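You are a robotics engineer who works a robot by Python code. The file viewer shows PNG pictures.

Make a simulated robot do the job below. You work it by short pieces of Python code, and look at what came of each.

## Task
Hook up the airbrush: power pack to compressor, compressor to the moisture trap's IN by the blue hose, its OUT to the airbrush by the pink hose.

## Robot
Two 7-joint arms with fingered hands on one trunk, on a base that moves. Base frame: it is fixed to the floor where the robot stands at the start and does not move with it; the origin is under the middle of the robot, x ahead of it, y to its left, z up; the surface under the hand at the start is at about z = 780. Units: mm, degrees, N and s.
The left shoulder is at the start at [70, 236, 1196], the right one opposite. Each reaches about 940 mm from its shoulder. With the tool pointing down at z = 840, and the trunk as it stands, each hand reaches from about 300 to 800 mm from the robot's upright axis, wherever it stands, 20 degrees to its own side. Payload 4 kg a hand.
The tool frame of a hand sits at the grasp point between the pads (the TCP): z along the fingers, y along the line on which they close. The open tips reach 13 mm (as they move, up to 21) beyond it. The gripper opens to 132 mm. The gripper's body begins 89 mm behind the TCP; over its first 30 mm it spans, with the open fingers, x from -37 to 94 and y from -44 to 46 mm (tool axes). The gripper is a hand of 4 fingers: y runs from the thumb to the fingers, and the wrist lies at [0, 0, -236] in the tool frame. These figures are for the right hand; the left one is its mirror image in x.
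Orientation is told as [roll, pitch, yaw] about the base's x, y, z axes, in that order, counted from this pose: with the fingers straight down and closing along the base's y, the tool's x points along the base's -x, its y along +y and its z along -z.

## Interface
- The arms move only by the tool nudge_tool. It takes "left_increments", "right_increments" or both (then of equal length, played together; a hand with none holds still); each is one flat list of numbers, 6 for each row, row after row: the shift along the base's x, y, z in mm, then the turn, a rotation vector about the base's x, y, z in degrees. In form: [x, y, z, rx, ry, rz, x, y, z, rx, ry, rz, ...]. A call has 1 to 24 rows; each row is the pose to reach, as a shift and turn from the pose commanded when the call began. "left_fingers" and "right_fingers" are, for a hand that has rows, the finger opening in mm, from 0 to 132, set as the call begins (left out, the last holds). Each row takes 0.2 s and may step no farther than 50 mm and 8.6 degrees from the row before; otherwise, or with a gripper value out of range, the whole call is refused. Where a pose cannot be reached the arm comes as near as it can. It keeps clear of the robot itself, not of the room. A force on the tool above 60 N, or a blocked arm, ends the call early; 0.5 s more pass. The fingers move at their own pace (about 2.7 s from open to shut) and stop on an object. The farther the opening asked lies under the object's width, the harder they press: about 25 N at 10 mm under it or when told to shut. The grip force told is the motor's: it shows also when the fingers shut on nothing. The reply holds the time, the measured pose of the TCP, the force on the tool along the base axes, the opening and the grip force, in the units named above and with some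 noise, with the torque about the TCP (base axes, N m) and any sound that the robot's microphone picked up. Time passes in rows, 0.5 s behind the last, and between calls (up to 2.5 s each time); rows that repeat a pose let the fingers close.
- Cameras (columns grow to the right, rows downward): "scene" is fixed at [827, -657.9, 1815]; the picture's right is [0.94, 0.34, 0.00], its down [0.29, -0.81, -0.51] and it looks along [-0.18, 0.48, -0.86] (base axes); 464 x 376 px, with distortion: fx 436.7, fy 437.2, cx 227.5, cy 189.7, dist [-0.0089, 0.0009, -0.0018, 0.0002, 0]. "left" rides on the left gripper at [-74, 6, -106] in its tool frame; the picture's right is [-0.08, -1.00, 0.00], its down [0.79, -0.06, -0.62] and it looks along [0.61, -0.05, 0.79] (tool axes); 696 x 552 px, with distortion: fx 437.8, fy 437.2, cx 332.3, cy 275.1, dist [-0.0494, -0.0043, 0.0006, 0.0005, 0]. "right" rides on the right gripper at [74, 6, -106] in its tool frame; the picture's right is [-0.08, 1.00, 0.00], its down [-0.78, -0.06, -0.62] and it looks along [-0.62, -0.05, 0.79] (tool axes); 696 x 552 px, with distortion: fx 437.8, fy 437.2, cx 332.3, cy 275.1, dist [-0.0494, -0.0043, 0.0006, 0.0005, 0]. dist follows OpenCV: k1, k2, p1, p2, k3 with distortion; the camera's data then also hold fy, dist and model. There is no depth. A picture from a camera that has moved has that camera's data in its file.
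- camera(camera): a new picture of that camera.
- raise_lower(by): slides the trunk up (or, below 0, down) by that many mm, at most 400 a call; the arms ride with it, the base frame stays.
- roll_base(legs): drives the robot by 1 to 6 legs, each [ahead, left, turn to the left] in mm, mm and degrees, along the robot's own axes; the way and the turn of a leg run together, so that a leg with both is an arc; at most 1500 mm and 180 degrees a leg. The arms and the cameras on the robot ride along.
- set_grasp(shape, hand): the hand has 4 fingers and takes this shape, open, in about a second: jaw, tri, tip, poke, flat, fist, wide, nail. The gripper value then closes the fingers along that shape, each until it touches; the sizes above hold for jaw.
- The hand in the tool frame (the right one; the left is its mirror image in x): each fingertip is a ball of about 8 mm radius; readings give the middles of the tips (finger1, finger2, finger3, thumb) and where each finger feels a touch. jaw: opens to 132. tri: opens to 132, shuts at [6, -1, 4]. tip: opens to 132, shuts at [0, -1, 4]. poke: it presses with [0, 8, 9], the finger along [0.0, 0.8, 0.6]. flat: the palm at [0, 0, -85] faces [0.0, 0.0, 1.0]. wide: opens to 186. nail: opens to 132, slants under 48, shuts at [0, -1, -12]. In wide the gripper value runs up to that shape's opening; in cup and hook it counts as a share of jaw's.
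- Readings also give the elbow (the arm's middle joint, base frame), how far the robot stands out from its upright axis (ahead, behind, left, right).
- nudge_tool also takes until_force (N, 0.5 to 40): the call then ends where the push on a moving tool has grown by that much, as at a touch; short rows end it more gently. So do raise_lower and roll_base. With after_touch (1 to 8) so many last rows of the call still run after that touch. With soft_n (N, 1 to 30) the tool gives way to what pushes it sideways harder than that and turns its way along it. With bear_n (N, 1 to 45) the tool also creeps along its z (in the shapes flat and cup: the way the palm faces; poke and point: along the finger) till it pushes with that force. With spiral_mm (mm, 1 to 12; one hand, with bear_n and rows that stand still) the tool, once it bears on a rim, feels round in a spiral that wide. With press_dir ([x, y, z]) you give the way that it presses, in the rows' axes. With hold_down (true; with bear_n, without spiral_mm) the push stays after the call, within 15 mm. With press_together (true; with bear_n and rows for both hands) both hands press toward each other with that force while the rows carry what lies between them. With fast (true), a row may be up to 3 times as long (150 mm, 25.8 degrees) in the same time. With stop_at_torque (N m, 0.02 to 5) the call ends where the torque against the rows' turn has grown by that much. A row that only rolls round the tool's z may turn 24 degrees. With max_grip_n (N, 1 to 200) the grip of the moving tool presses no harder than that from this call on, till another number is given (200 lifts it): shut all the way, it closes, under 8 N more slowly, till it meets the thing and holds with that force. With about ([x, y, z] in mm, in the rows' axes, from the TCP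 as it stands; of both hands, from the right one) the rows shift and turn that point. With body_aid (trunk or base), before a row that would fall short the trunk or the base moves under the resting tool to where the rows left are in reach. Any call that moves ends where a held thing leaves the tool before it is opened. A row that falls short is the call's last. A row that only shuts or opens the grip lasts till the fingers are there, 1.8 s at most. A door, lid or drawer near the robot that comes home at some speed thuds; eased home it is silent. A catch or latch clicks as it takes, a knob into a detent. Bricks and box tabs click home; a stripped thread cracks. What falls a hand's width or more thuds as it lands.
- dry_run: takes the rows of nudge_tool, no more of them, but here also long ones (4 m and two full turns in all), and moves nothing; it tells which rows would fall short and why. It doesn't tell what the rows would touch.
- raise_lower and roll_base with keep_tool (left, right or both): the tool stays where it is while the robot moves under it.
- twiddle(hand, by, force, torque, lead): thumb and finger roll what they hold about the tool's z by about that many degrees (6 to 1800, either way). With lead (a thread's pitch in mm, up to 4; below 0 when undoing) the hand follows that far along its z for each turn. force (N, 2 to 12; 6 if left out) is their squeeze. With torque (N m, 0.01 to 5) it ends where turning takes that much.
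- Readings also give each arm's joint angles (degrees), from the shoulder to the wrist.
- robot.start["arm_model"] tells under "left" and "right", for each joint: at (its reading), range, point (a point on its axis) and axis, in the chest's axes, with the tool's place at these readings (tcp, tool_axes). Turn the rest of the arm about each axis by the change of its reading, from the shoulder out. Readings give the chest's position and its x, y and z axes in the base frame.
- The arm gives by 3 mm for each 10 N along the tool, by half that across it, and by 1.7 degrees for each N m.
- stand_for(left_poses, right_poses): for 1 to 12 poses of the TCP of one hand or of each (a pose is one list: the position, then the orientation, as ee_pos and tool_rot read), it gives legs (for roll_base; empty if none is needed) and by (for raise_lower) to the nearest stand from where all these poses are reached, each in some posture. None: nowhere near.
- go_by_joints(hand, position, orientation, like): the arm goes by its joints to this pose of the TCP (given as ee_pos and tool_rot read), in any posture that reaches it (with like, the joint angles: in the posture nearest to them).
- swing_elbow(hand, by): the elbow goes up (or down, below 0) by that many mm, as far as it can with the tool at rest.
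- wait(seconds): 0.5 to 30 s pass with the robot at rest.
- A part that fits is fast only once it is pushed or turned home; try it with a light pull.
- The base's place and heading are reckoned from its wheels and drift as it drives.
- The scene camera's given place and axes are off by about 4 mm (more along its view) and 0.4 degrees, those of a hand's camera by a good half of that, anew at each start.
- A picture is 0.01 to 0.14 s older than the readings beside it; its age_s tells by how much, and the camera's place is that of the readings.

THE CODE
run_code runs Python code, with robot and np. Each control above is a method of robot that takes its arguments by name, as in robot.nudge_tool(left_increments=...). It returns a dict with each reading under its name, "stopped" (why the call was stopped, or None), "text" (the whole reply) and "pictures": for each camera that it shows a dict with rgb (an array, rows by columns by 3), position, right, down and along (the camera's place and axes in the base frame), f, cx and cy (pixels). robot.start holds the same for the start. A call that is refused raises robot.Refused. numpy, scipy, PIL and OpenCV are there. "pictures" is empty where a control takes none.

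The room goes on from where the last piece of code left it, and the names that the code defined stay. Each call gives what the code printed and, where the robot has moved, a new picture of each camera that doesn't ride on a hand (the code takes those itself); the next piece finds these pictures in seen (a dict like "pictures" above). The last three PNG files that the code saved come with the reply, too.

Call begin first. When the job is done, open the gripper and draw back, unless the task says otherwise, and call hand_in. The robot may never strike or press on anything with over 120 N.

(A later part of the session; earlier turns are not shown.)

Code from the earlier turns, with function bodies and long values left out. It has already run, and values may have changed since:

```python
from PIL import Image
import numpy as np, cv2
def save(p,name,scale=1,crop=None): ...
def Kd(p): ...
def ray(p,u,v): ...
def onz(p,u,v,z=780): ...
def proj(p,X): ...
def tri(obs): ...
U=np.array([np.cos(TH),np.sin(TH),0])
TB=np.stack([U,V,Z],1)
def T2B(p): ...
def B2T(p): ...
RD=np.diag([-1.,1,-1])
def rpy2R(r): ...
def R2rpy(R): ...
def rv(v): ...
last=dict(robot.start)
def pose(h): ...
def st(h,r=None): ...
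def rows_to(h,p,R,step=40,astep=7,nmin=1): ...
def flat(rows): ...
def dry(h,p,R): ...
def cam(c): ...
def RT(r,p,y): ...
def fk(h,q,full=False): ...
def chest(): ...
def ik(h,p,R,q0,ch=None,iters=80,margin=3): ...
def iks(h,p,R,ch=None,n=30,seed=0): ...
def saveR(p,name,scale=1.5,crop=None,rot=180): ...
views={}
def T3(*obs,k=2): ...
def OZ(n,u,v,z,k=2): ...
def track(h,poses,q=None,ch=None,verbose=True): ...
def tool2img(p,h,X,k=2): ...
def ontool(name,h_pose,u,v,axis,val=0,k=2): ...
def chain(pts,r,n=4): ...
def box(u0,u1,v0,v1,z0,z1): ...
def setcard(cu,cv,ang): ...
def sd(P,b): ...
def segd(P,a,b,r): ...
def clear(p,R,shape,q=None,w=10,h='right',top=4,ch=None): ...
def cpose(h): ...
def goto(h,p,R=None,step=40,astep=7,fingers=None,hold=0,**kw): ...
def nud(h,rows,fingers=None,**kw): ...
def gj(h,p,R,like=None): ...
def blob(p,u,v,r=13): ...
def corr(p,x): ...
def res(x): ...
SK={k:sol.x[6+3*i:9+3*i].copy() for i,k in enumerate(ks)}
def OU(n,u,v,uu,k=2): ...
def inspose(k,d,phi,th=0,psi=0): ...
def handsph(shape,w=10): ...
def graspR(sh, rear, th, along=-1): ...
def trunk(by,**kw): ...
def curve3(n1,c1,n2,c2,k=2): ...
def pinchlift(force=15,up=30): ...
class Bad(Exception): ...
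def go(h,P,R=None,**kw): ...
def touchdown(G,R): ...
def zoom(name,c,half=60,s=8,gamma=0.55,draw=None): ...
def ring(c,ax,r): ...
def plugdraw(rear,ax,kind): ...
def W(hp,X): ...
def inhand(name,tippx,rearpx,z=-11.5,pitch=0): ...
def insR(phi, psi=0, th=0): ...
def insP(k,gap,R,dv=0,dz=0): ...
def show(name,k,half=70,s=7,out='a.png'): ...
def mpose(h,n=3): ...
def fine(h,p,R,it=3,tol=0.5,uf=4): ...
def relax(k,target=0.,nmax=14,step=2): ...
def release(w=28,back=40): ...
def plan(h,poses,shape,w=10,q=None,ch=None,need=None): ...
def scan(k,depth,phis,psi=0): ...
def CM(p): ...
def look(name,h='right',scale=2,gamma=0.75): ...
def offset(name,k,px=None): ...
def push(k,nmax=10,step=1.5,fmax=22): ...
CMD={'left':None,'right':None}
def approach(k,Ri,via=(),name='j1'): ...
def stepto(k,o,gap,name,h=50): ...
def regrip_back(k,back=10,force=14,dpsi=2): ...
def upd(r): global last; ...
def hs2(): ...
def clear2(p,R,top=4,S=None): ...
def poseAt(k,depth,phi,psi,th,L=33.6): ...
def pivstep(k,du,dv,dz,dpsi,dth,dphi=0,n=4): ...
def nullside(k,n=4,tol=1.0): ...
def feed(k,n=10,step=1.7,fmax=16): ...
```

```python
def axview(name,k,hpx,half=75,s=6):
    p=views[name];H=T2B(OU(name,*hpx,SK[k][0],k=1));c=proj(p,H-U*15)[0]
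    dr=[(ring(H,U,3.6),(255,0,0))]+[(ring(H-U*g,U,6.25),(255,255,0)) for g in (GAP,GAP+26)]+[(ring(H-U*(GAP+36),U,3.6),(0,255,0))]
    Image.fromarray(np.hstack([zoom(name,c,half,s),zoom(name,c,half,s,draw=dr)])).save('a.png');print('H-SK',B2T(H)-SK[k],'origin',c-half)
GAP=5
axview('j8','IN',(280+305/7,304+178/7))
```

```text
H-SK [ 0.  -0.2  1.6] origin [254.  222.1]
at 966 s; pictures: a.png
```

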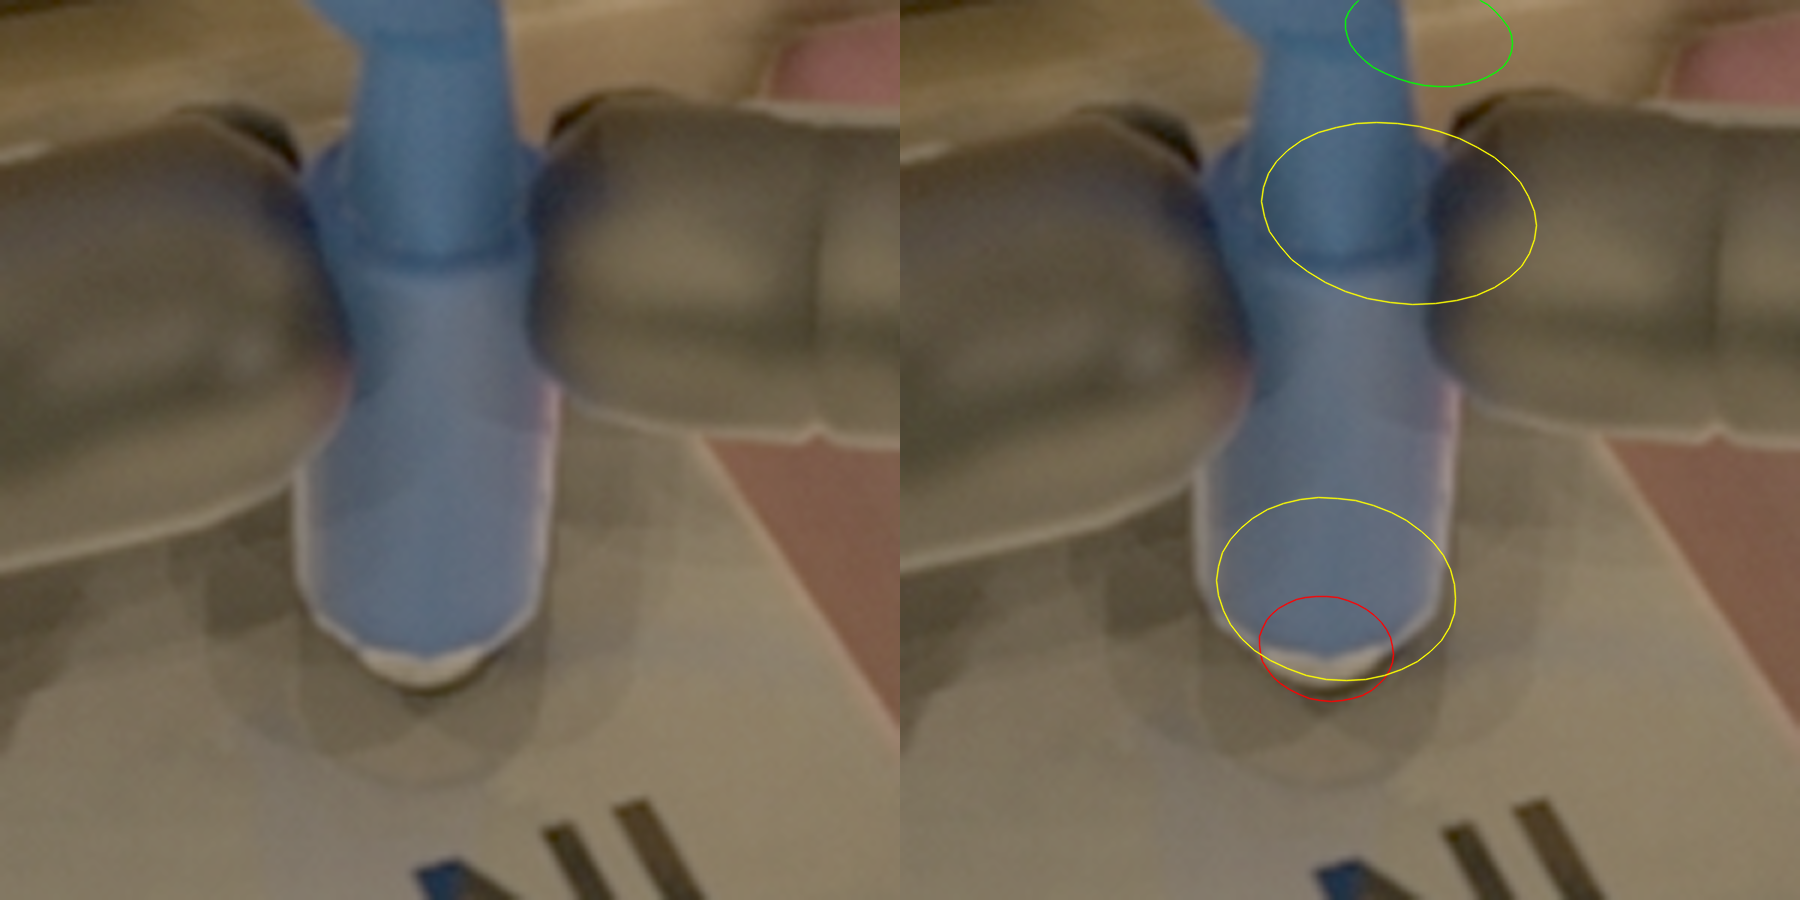

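```python
for i in range(9):
    if B2T(last['right_mean force'])[0]>-3.5:break
    pivstep('IN',-2,0.25,0,0,0,n=2)
nud('right',[[0]*6]*4,19);upd(robot.wait(seconds=0.5));CMD['right']=None
look('k1',scale=0);st('right')
GAP=5.5;axview('k1','IN',(280+305/7,304+170/7))
```

```text
pin [ 9.6 -3.5  1. ] F [-15.9  -1.4  -0.6] Tq [-0.03, -0.14, -0.14] w 6.3 f3 [-22.7, 83.9, 1.0] x [7.9 9.6] [(3.4, 'f-23', 'comp'), (4.0, 'body', 'br0'), (4.1, 'th', 'trap')]
pin [11.4 -1.5  0.6] F [-11.2  -0.   -1.4] Tq [-0.03, -0.1, -0.15] w 6.2 f3 [-22.9, 85.4, 0.9] x [7.7 9.8] [(1.5, 'f-23', 'comp'), (2.5, 'th', 'trap'), (4.5, 'body', 'br0')]
pin [11.3 -1.3  0.5] F [-9.2 -0.8  0.4] Tq [-0.01, -0.04, -0.11] w 6.4 f3 [-23.3, 88.8, -0.6] x [7.6 9.7] [(1.4, 'f-23', 'comp'), (2.7, 'th', 'trap'), (4.8, 'body', 'br0')]
pin [11.2 -1.   1.1] F [-6.7 -2.1 -1.5] Tq [0.0, -0.03, -0.13] w 6.4 f3 [-23.3, 88.8, -0.6] x [7.6 9.7] [(1.6, 'f-23', 'comp'), (2.8, 'th', 'trap'), (5.4, 'body', 'br0')]
pin [11.1 -1.   0.8] F [-3.7 -1.4  0.1] Tq [0.02, -0.02, -0.13] w 6.4 f3 [-23.3, 88.8, -0.6] x [7.6 9.9] [(1.8, 'f-23', 'comp'), (2.9, 'th', 'trap'), (5.3, 'body', 'br0')]
pin [10.8 -3.1  2. ] F [-1.9 -1.1 -0.2] Tq [0.01, 0.04, -0.06] w 6.4 f3 [-23.3, 88.8, -0.6] x [7.6 9.9] [(2.1, 'f-23', 'comp'), (3.2, 'th', 'trap'), (4.8, 'body', 'br0')]
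pin [10.5 -2.8  2.3] F [ 1.9 -2.7 -1.8] Tq [-0.03, 0.06, -0.11] w 6.4 f3 [-23.3, 88.8, -0.6] x [7.7 9.9] [(2.6, 'f-23', 'comp'), (3.4, 'th', 'trap'), (5.2, 'body', 'br0')]
pin [ 8.8 -1.1  3.1] F [ 3.8 -1.9 -2.7] Tq [0.05, 0.08, -0.02] w 6.4 f3 [-23.3, 88.8, -0.6] x [7.5 9.9] [(4.0, 'f-23', 'comp'), (5.4, 'th', 'trap'), (7.7, 'body', 'br0')]
pin [ 5.6 -1.4  2. ] F [ 2.8 -1.9 -1.6] Tq [0.02, 0.1, -0.02] w 6.4 f3 [-23.3, 88.8, -0.6] x [7.5 9.9] [(7.2, 'f-23', 'comp'), (8.0, 'body', 'br0'), (8.6, 'th', 'trap')]
right T [ 677.5 -526.8  824.8] rpy [24.1 -9.9 25.3] F_T [ 0.1  0.3 -0.2] w 20.0 g 0.1 elb [ 503.7 -797.2 1307.5] q [  52.    51.9 -104.8   88.9  -25.6   -2.    16.8] stop None
H-SK [ 0.   5.8 -3.2] origin [253.5 223.8]
at 976 s; pictures: scene, a.png
```

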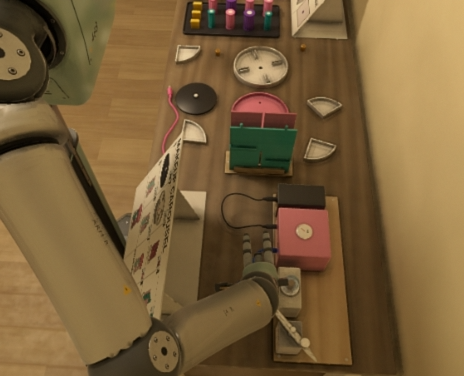

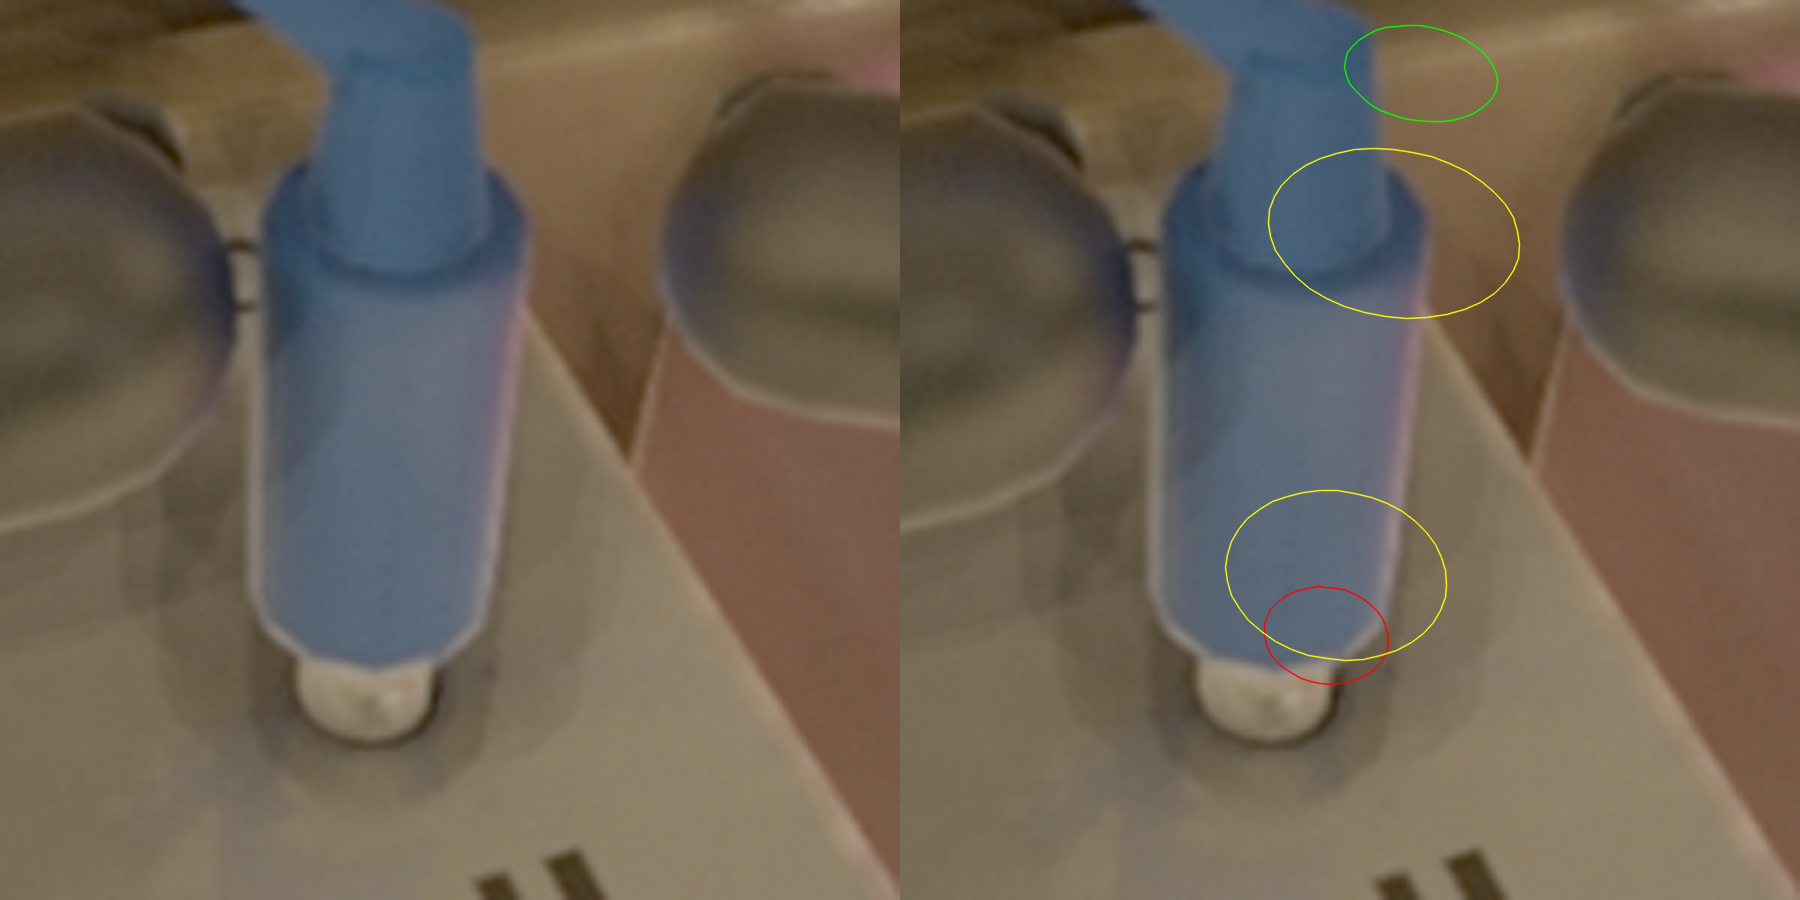

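```python
_upd0=upd
def upd(r):
    _upd0(r)
    for h in('left','right'):
        if h+'_mean force' not in r and h+'_ft_force' in r: last[h+'_mean force']=r[h+'_ft_force']
    return r
GAP=9.5;hpx=(253+372/6,223+697/6);axview('k1','IN',hpx)
hp=views['k1']['tool'];H=T2B(OU('k1',*hpx,706.6,k=1))
for g in (GAP,GAP+26,GAP+36):print(g,hp[1].T@(H-U*g-hp[0]))
print(last['right_fingertips'])
```

```text
H-SK [0.  1.2 0.2] origin [244.5 234.7]
9.5 [-21.3  -5.   -7.1]
35.5 [ 4.   0.  -9.6]
45.5 [ 13.8   2.  -10.6]
[[23.3, 102.4, -13.0], [0.0, 17.4, -10.7], [-22.5, 101.1, -10.6], [0.1, -19.9, -12.8]]
at 976 s; pictures: a.png
```

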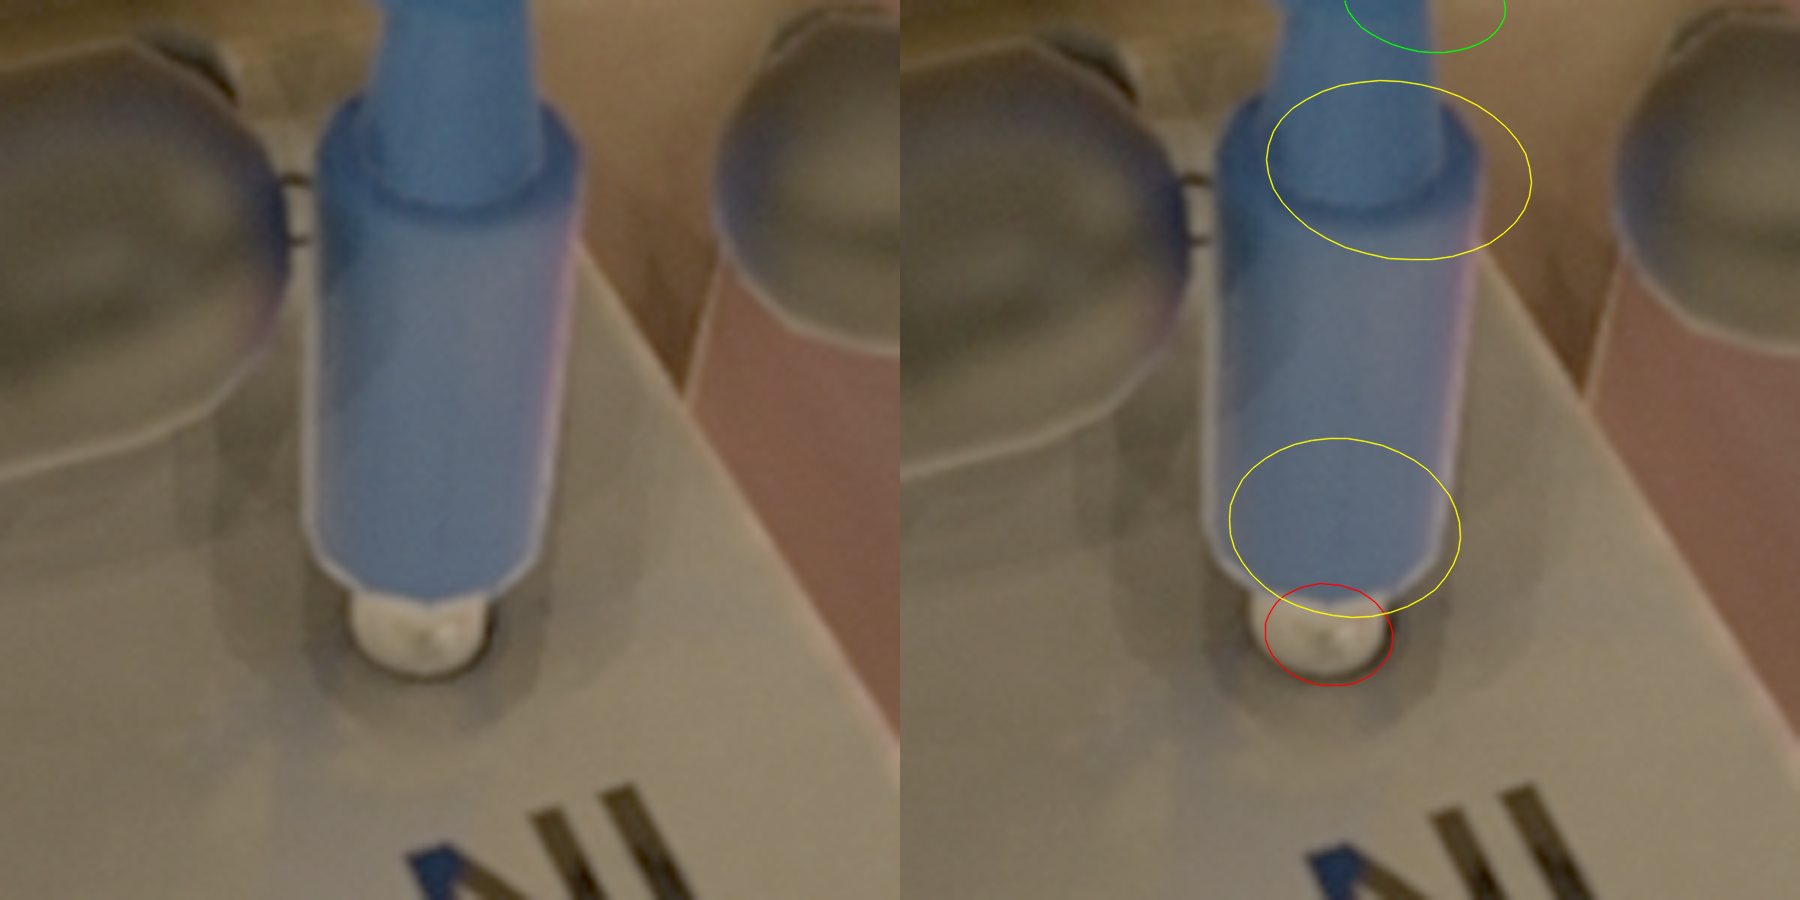

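```python
PINP=np.array([0,-1.8,-11.5])
def poseG(H,gap,phi,psi,th):
    R=TB@rv([phi,0,0])@rv([0,0,psi])@rv([0,-th,0])@RD
    return H-U*gap-R@PINP,R
for ps,th in((3,0),(5,3),(6,4),(7,5)):
    for phi in (22,25,28):print(ps,th,phi,clear2(*poseG(H,30.5,phi,ps,th),top=4))
p,R=poseG(H,41,25,6,4)
nud('right',[[0]*6]*4,24)
r=goto('right',p-R[:,1]*0.8,R,step=2,astep=1,until_force=3,hold=2);st('right')
look('k2',scale=1.5);show('k2','IN',75,6)
```

```text
3 0 22 [(-1.6, 'f-23', 'comp'), (7.6, 'f-23', 'br4'), (11.2, 'blk', 'br2'), (11.4, 'body', 'br0')]
3 0 25 [(-1.6, 'f-23', 'comp'), (6.9, 'body', 'br0'), (10.6, 'blk', 'br2'), (11.2, 'f-23', 'br4')]
3 0 28 [(-1.3, 'f-23', 'comp'), (2.4, 'body', 'br0'), (10.2, 'th', 'br0'), (10.3, 'blk', 'br2')]
5 3 22 [(1.7, 'f-23', 'comp'), (8.9, 'f-23', 'br4'), (12.6, 'body', 'br0'), (13.6, 'f23', 'br4')]
5 3 25 [(1.7, 'f-23', 'comp'), (8.3, 'body', 'br0'), (12.5, 'f-23', 'br4'), (12.6, 'th', 'br0')]
5 3 28 [(1.7, 'f-23', 'comp'), (4.1, 'body', 'br0'), (11.4, 'th', 'br0'), (13.8, 'blk', 'br2')]
6 4 22 [(3.2, 'f-23', 'comp'), (9.4, 'f-23', 'br4'), (13.0, 'body', 'br0'), (14.2, 'f23', 'br4')]
6 4 25 [(3.2, 'f-23', 'comp'), (8.7, 'body', 'br0'), (12.9, 'th', 'br0'), (13.0, 'f-23', 'br4')]
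6 4 28 [(3.2, 'f-23', 'comp'), (4.7, 'body', 'br0'), (11.8, 'th', 'br0'), (14.7, 'th', 'trap')]
7 5 22 [(4.6, 'f-23', 'comp'), (9.8, 'f-23', 'br4'), (13.3, 'body', 'br0'), (14.3, 'th', 'trap')]
7 5 25 [(4.6, 'f-23', 'comp'), (9.1, 'body', 'br0'), (13.2, 'th', 'br0'), (13.5, 'f-23', 'br4')]
7 5 28 [(4.6, 'f-23', 'comp'), (5.2, 'body', 'br0'), (12.1, 'th', 'br0'), (14.3, 'th', 'trap')]
right T [ 664.4 -525.7  824.4] rpy [24.8 -6.2 21.3] F_T [-0.3 -0.7 -0.4] w 23.7 g 0.0 elb [ 502.7 -800.2 1308.8] q [  51.3   52.1 -103.8   89.4  -27.6   -1.9   21.8] stop None
origin 254 279 tip T [-7.1  4.   4.3]
at 980 s; pictures: scene, k2.png, a.png
```

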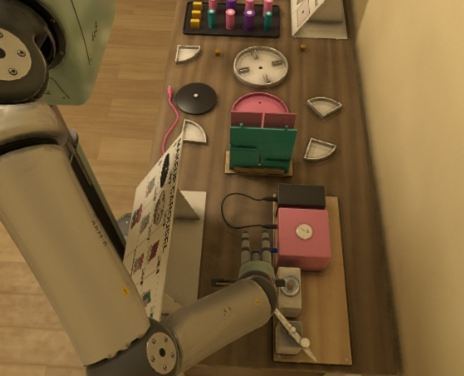

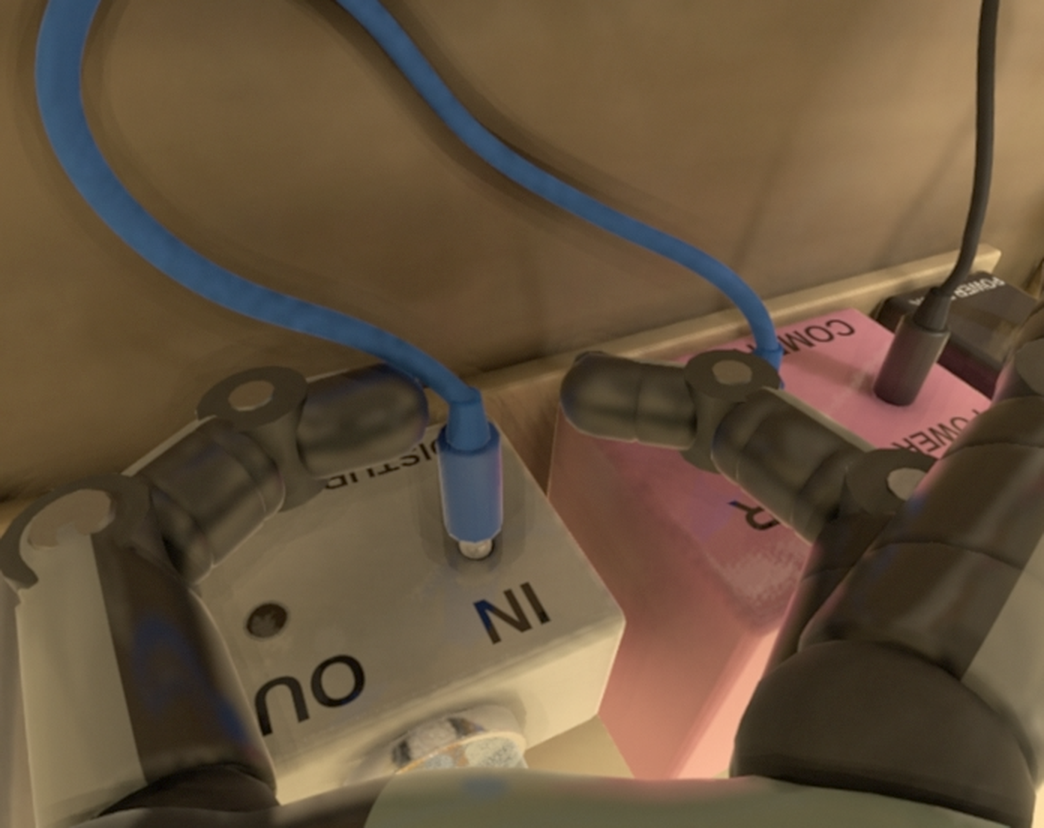

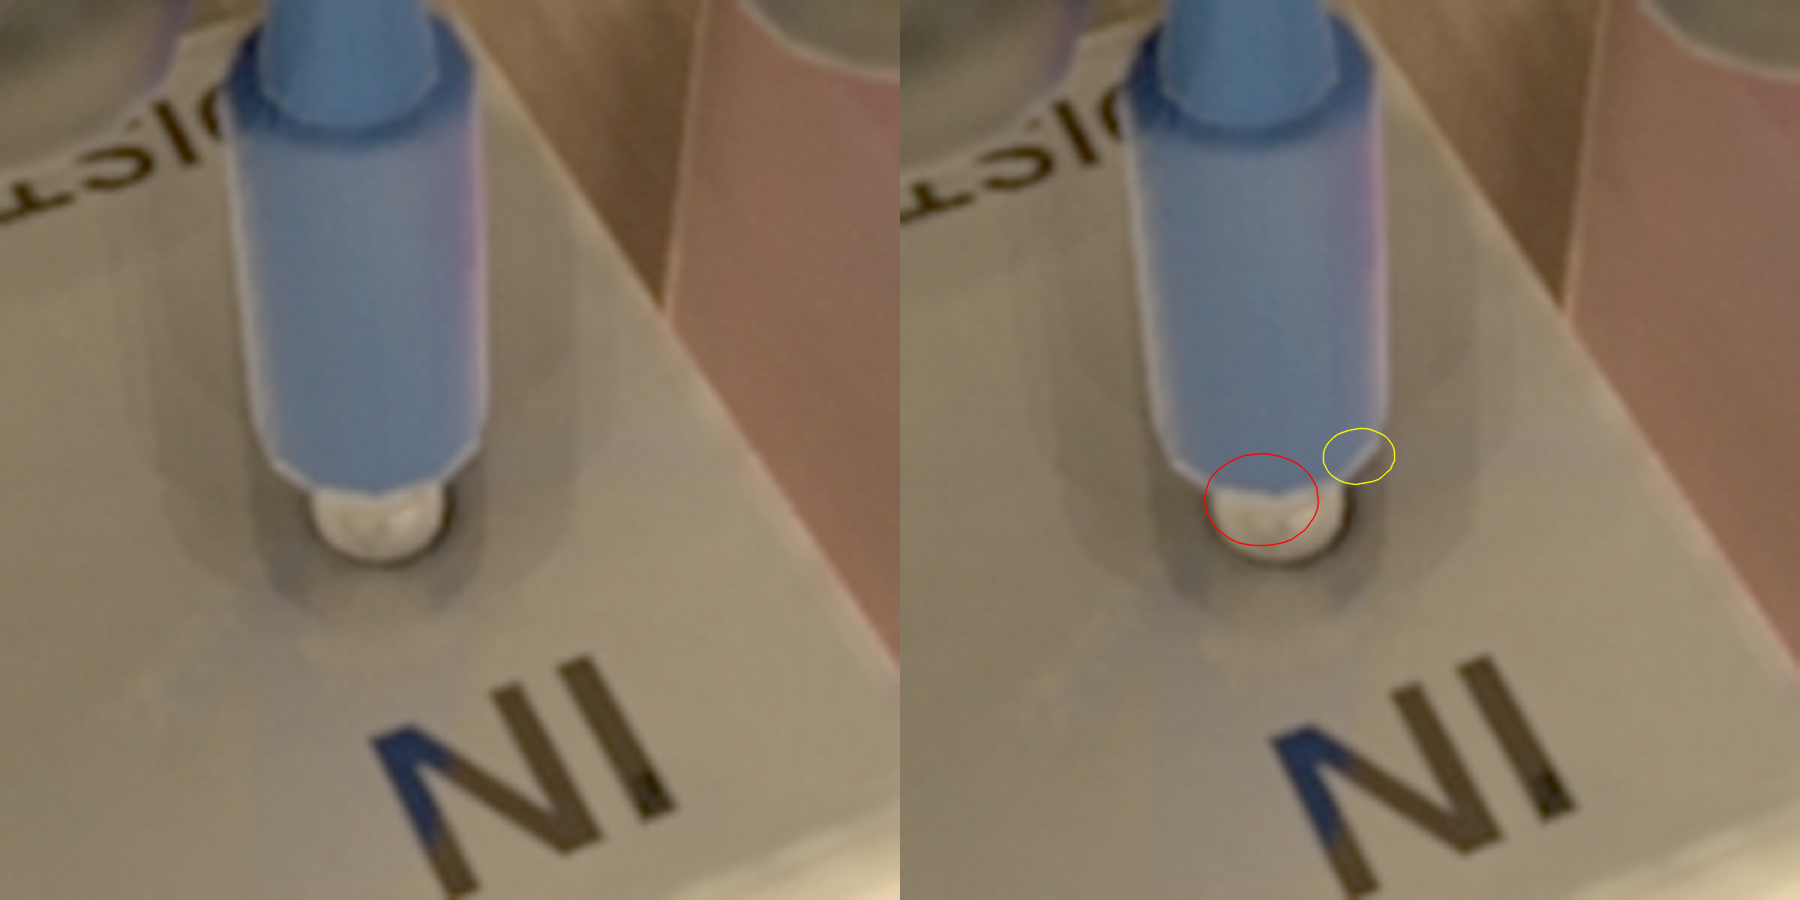

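```python
hp=views['k2']['tool'];H=T2B(OU('k2',254+383/6,279+513/6,706.6,k=1));print(B2T(H)-SK['IN'])
for g in (9.5,35.5,40,45.5):print(g,hp[1].T@(H-U*g-hp[0]))
print('rear',ontool('k2',hp,468,434,2,-10,k=1.5),'w of rear px',250/6)
e=hp[1].T@(H-U*40-hp[0])-PINP;print(e)
dd=hp[1]@(e+[0,-0.7,0.7]);print(B2T(dd))
nud('right',[list(dd/2)+[0,0,0]]+[list(dd)+[0,0,0]]*3)
nud('right',[[0]*6]*5,0,max_grip_n=12);upd(robot.wait(seconds=1));st('right');print(last['right_fingertips'],last.get('right_touch'),B2T(last['right_mean force']))
look('k3',scale=1.5)
GAP=8;axview('k3','IN',proj(views['k3'],H)[0])
```

```text
[-0.   0.8  1.7]
9.5 [-30.7  -5.7  -9.7]
35.5 [ -4.9  -2.9 -11.6]
40 [ -0.5  -2.4 -11.9]
45.5 [  5.   -1.8 -12.3]
rear [ -5.5  -5.2 -10. ] w of rear px 41.666666666666664
[-0.5 -0.6 -0.4]
[ 0.6 -1.  -0.8]
right T [ 666.  -526.3  825. ] rpy [24.8 -6.2 21.3] F_T [-0.5 -0.2  0.9] w 3.2 g 11.6 elb [ 499.1 -800.8 1312.1] q [  51.2   52.1 -103.8   89.1  -27.5   -1.6   21.6] stop None
[[23.0, 77.9, 2.9], [-0.7, 11.2, -11.1], [-23.1, 84.0, 1.8], [0.2, -9.4, -13.3]] [None, [0.4, 5.5, -10.2], None, [-1.1, -1.8, -10.5]] [-0.5 -0.3  0.2]
H-SK [0.  0.8 1.7] origin [251.9 263.1]
at 985 s; pictures: scene, k3.png, a.png
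```

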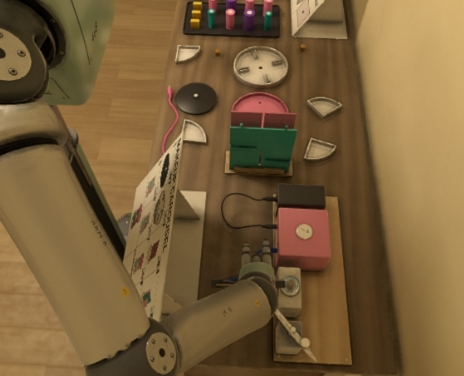

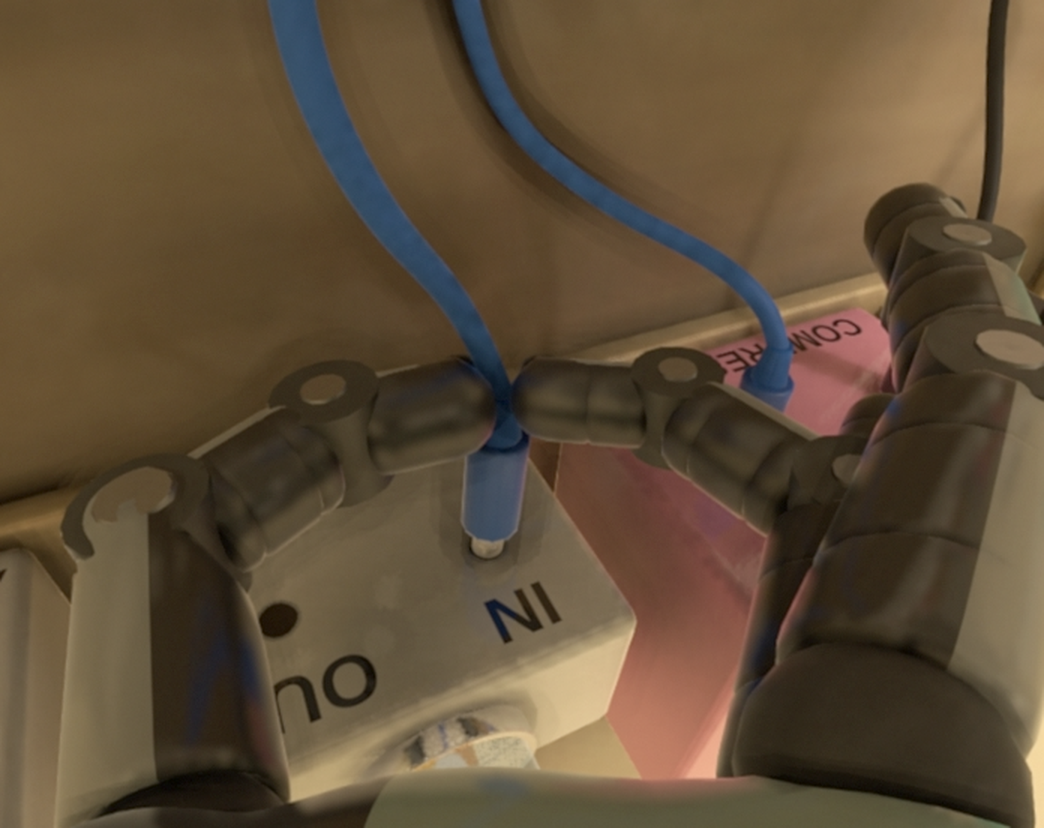

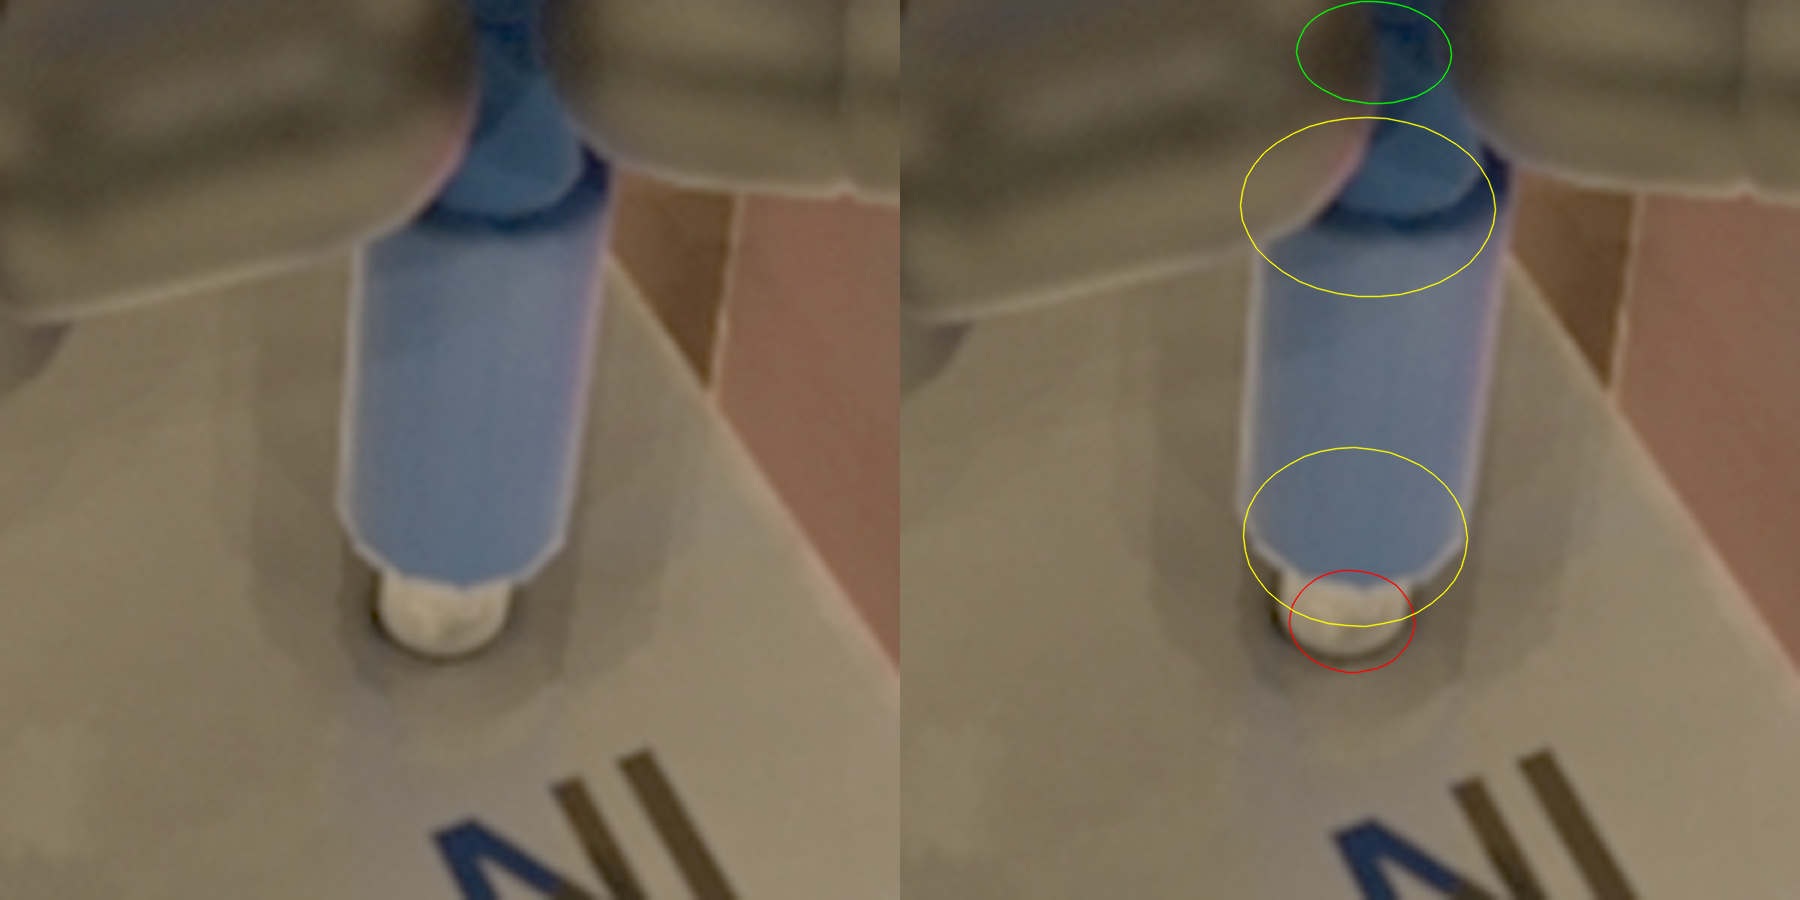

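```python
nud('right',[[0]*6]*3,0,max_grip_n=16)
dd=B2T(pose('right')[1]@np.array([0,-1.6,-1.0]));pivstep('IN',1.5,dd[1],dd[2],0,0,n=3)
feed('IN',14,1.7,15)
look('k4',scale=1.5)
GAP=0;axview('k4','IN',proj(views['k4'],H)[0])
```

```text
pin [-6.6 -1.9  1.1] F [-2.1 -0.4 -0.5] Tq [-0.01, -0.02, 0.0] w 3.0 f3 [-23.1, 84.0, 1.8] x [3.9 6.2] [(11.6, 'body', 'br0'), (12.7, 'f-23', 'br4'), (13.0, 'f-23', 'comp')]
pin [-5.5 -3.5  0.8] F [-2.9 -0.3  0.1] Tq [-0.02, 0.01, 0.01] w 2.9 f3 [-23.1, 84.0, 1.8] x [3.9 6.2] [(10.0, 'body', 'br0'), (11.9, 'f-23', 'comp'), (12.1, 'f-23', 'br4')]
pin [-3.8 -3.1  0.9] F [-4.2 -0.6  0.1] Tq [0.0, -0.03, 0.0] w 2.9 f3 [-23.1, 84.0, 1.8] x [3.9 6.2] [(9.5, 'body', 'br0'), (10.2, 'f-23', 'comp'), (12.2, 'f-23', 'br4')]
pin [-4.2 -3.3  0. ] F [-6.   0.1  0. ] Tq [-0.01, -0.03, -0.01] w 2.9 f3 [-23.1, 84.0, 1.8] x [4.  6.2] [(8.9, 'body', 'br0'), (10.7, 'f-23', 'comp'), (11.3, 'f-23', 'br4')]
pin [-3.4 -2.6  0.1] F [-7.2 -0.4  0.4] Tq [-0.02, -0.06, -0.02] w 2.9 f3 [-23.1, 84.0, 1.8] x [4.  6.2] [(9.1, 'body', 'br0'), (10.0, 'f-23', 'comp'), (11.6, 'f-23', 'br4')]
pin [-2.9 -2.9 -1.4] F [-8.6 -0.4 -0. ] Tq [-0.0, -0.08, -0.02] w 2.9 f3 [-23.1, 84.0, 1.8] x [4.  6.1] [(7.8, 'body', 'br0'), (9.3, 'f-23', 'comp'), (10.0, 'f-23', 'br4')]
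pin [-1.9 -5.   0. ] F [-9.2 -0.6  0. ] Tq [-0.02, -0.09, -0.02] w 2.8 f3 [-23.1, 84.0, 1.8] x [4.  5.9] [(6.8, 'body', 'br0'), (8.2, 'f-23', 'comp'), (11.0, 'f-23', 'br4')]
pin [-1.3 -3.1 -0.7] F [-11.1  -0.9   0.8] Tq [-0.01, -0.1, -0.04] w 3.1 f3 [-23.1, 84.0, 1.8] x [4.  5.9] [(7.4, 'body', 'br0'), (7.6, 'f-23', 'comp'), (10.6, 'f-23', 'br4')]
pin [-0.3 -2.9 -0.3] F [-12.9  -1.    1.8] Tq [0.03, -0.14, -0.06] w 2.9 f3 [-23.1, 84.0, 1.8] x [4.  5.8] [(6.6, 'f-23', 'comp'), (7.4, 'body', 'br0'), (11.0, 'f-23', 'br4')]
pin [-0.1 -3.3  0. ] F [-14.1  -0.4   0.5] Tq [-0.01, -0.13, -0.05] w 2.9 f3 [-23.2, 84.0, 1.6] x [4.  5.8] [(6.4, 'f-23', 'comp'), (7.3, 'body', 'br0'), (11.2, 'f-23', 'br4')]
pin [ 2.  -4.   0.4] F [-14.3  -0.5   0.4] Tq [0.02, -0.1, -0.02] w 2.8 f3 [-23.3, 84.8, 0.4] x [4.2 5.8] [(4.4, 'f-23', 'comp'), (6.0, 'body', 'br0'), (9.2, 'th', 'br0')]
HEARD snap 996.6
pin [ 4.  -3.1  0.5] F [-12.9  -0.6   0.8] Tq [0.03, -0.13, -0.05] w 2.8 f3 [-23.3, 84.8, 0.4] x [4.1 5.9] [(2.4, 'f-23', 'comp'), (5.7, 'body', 'br0'), (8.7, 'th', 'br0')]
pin [ 4.1 -3.2  0.2] F [-15.2  -0.7   2.4] Tq [0.01, -0.06, -0.06] w 2.9 f3 [-23.3, 84.8, 0.4] x [4.1 5.7] [(2.1, 'f-23', 'comp'), (5.4, 'body', 'br0'), (8.6, 'th', 'br0')]
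H-SK [0.  0.8 1.7] origin [260.4 240. ]
at 998 s; pictures: scene, k4.png, a.png
```

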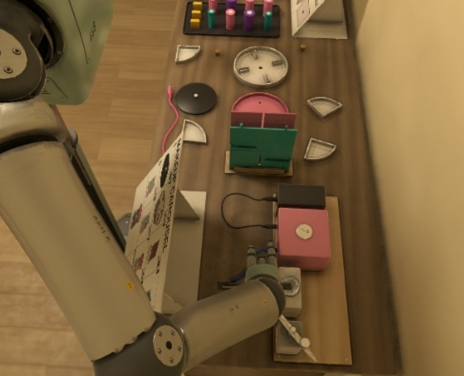

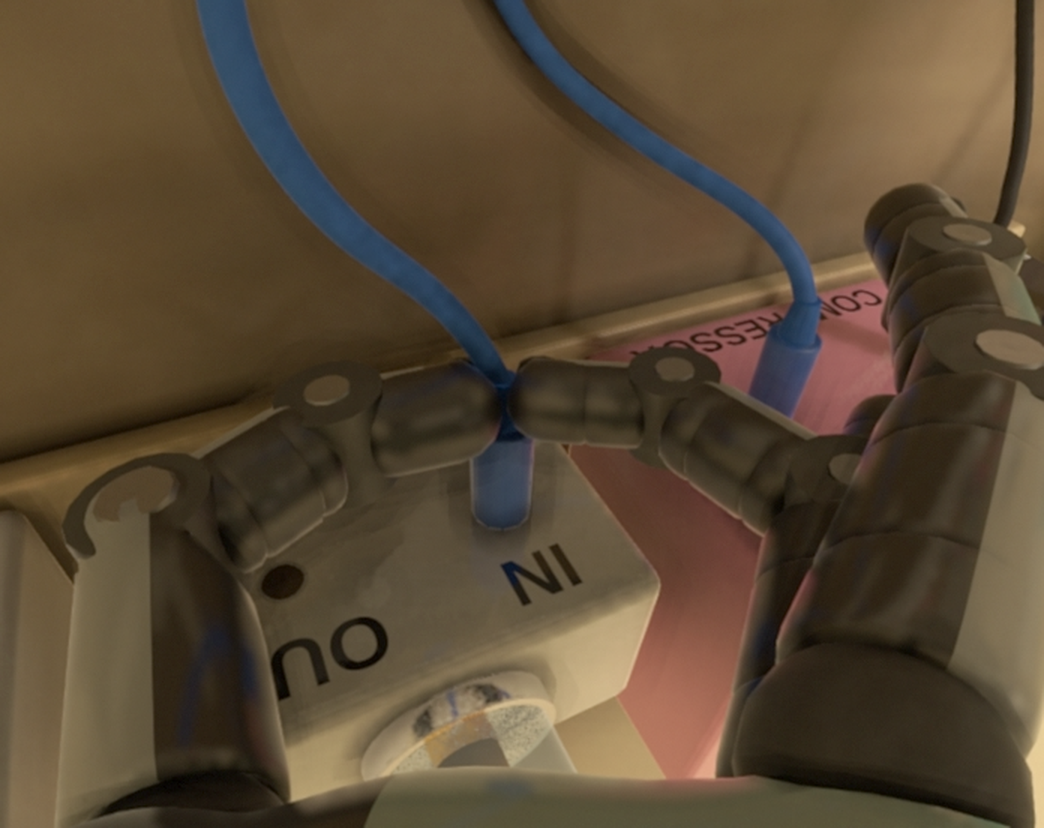

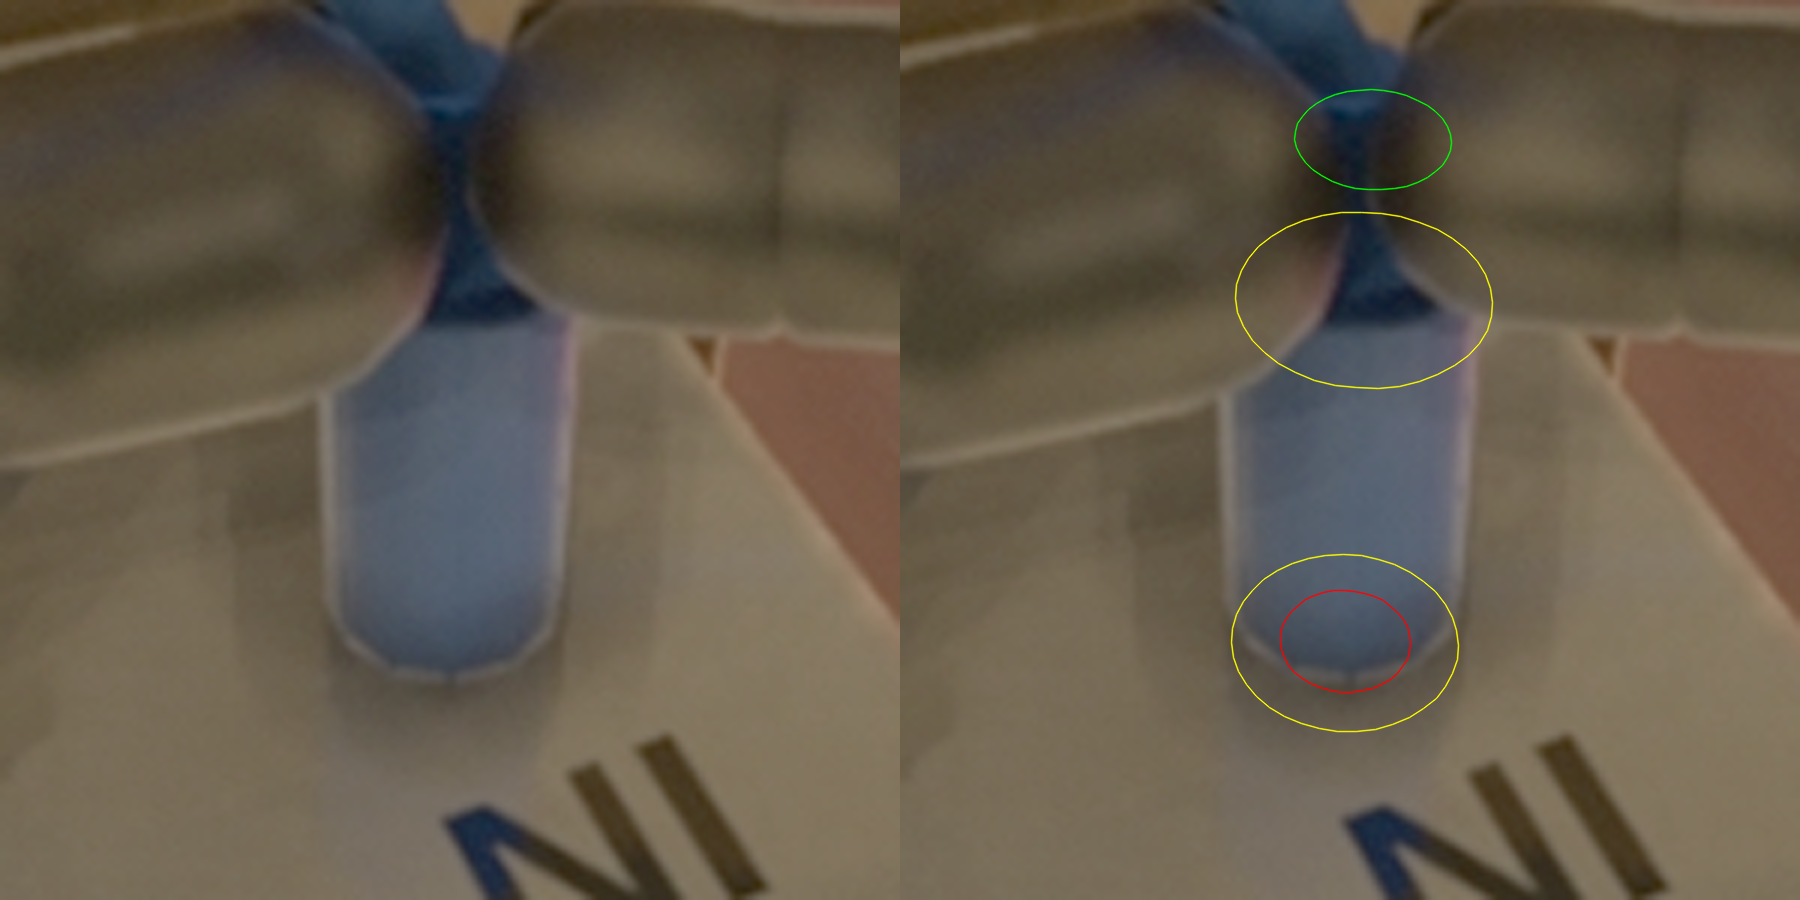

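```python
def ease(k,target,n=16,step=2):
    for i in range(n):
        F=B2T(last['right_mean force'])
        if F[0]>target:break
        pivstep(k,-step,np.clip(F[1]*0.3,-.7,.7),np.clip(F[2]*0.3,-.7,.7),0,0,n=3)
feed('IN',2,1.5,17.5)
ease('IN',2)
look('k5',scale=0);axview('k5','IN',proj(views['k5'],H)[0])
feed('IN',3,1.7,0)
release(24,45)
look('k6',scale=1.5)
```

```text
pin [ 4.2 -3.3  0.2] F [-17.5  -0.4   1.6] Tq [-0.01, -0.11, -0.07] w 2.9 f3 [-23.3, 84.8, 0.4] x [4.1 5.6] [(2.0, 'f-23', 'comp'), (5.2, 'body', 'br0'), (8.4, 'th', 'br0')]
pin [ 4.2 -3.3  0.5] F [-15.2  -0.3   0.5] Tq [-0.04, -0.09, -0.02] w 2.4 f3 [-23.3, 84.8, 0.4] x [4.1 5.7] [(2.1, 'f-23', 'comp'), (5.5, 'body', 'br0'), (8.4, 'th', 'br0')]
pin [ 4.  -3.4  0.9] F [-12.6  -0.5   0.3] Tq [-0.01, -0.1, -0.08] w 2.4 f3 [-23.3, 84.8, 0.4] x [4.  5.9] [(2.3, 'f-23', 'comp'), (5.8, 'body', 'br0'), (8.4, 'th', 'br0')]
pin [ 6.4 -4.9  1.4] F [-10.4  -0.2  -0.5] Tq [0.03, -0.09, -0.01] w 2.6 f3 [-23.3, 84.8, 0.4] x [4. 6.] [(0.0, 'f-23', 'comp'), (4.2, 'body', 'br0'), (5.8, 'th', 'br0')]
pin [ 6.3 -4.7  1.3] F [-8.9 -1.2  0.5] Tq [0.02, -0.1, -0.08] w 2.6 f3 [-23.3, 84.8, 0.4] x [3.9 6. ] [(-0.0, 'f-23', 'comp'), (4.3, 'body', 'br0'), (6.1, 'th', 'br0')]
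pin [ 6.2 -4.8  1.6] F [-6.1 -0.3 -0.3] Tq [-0.04, -0.07, 0.03] w 2.5 f3 [-23.0, 86.3, 1.1] x [3.9 6.2] [(0.3, 'f-23', 'comp'), (4.7, 'body', 'br0'), (6.1, 'th', 'br0')]
pin [ 4.6 -3.1  3.3] F [-3.3  0.1 -0.6] Tq [-0.01, -0.05, -0.03] w 2.1 f3 [-23.0, 86.3, 1.1] x [3.9 6.1] [(1.8, 'f-23', 'comp'), (7.4, 'body', 'br0'), (8.0, 'th', 'br0')]
pin [ 4.  -3.4  3.4] F [ 2.3  1.  -0.4] Tq [0.03, 0.01, -0.02] w 2.0 f3 [-23.0, 86.3, 1.1] x [3.8 6.3] [(2.3, 'f-23', 'comp'), (7.7, 'body', 'br0'), (8.3, 'th', 'br0')]
H-SK [0.  0.8 1.7] origin [264.4 230. ]
pin [ 4.3 -4.6  1.6] F [1.1 1.  1. ] Tq [-0.0, 0.02, 0.0] w 2.0 f3 [-22.6, 86.1, 0.0] x [3.9 6.2] [(2.1, 'f-23', 'comp'), (5.5, 'body', 'br0'), (7.3, 'th', 'br0')]
pin [ 4.5 -4.5  1.8] F [-1.  -0.4 -0.9] Tq [-0.01, 0.01, -0.01] w 2.0 f3 [-22.6, 86.1, 0.0] x [3.9 6.2] [(2.0, 'f-23', 'comp'), (5.6, 'body', 'br0'), (7.3, 'th', 'br0')]
right T [ 673.2 -549.5  868.6] rpy [24.9 -6.3 21.3] F_T [0.1 0.5 0.1] w 24.6 g 0.1 elb [ 492.2 -824.6 1338.4] q [  55.9   57.9 -103.6   94.9  -31.6   -0.6   22.6] stop None
at 1014 s; pictures: scene, a.png, k6.png
```

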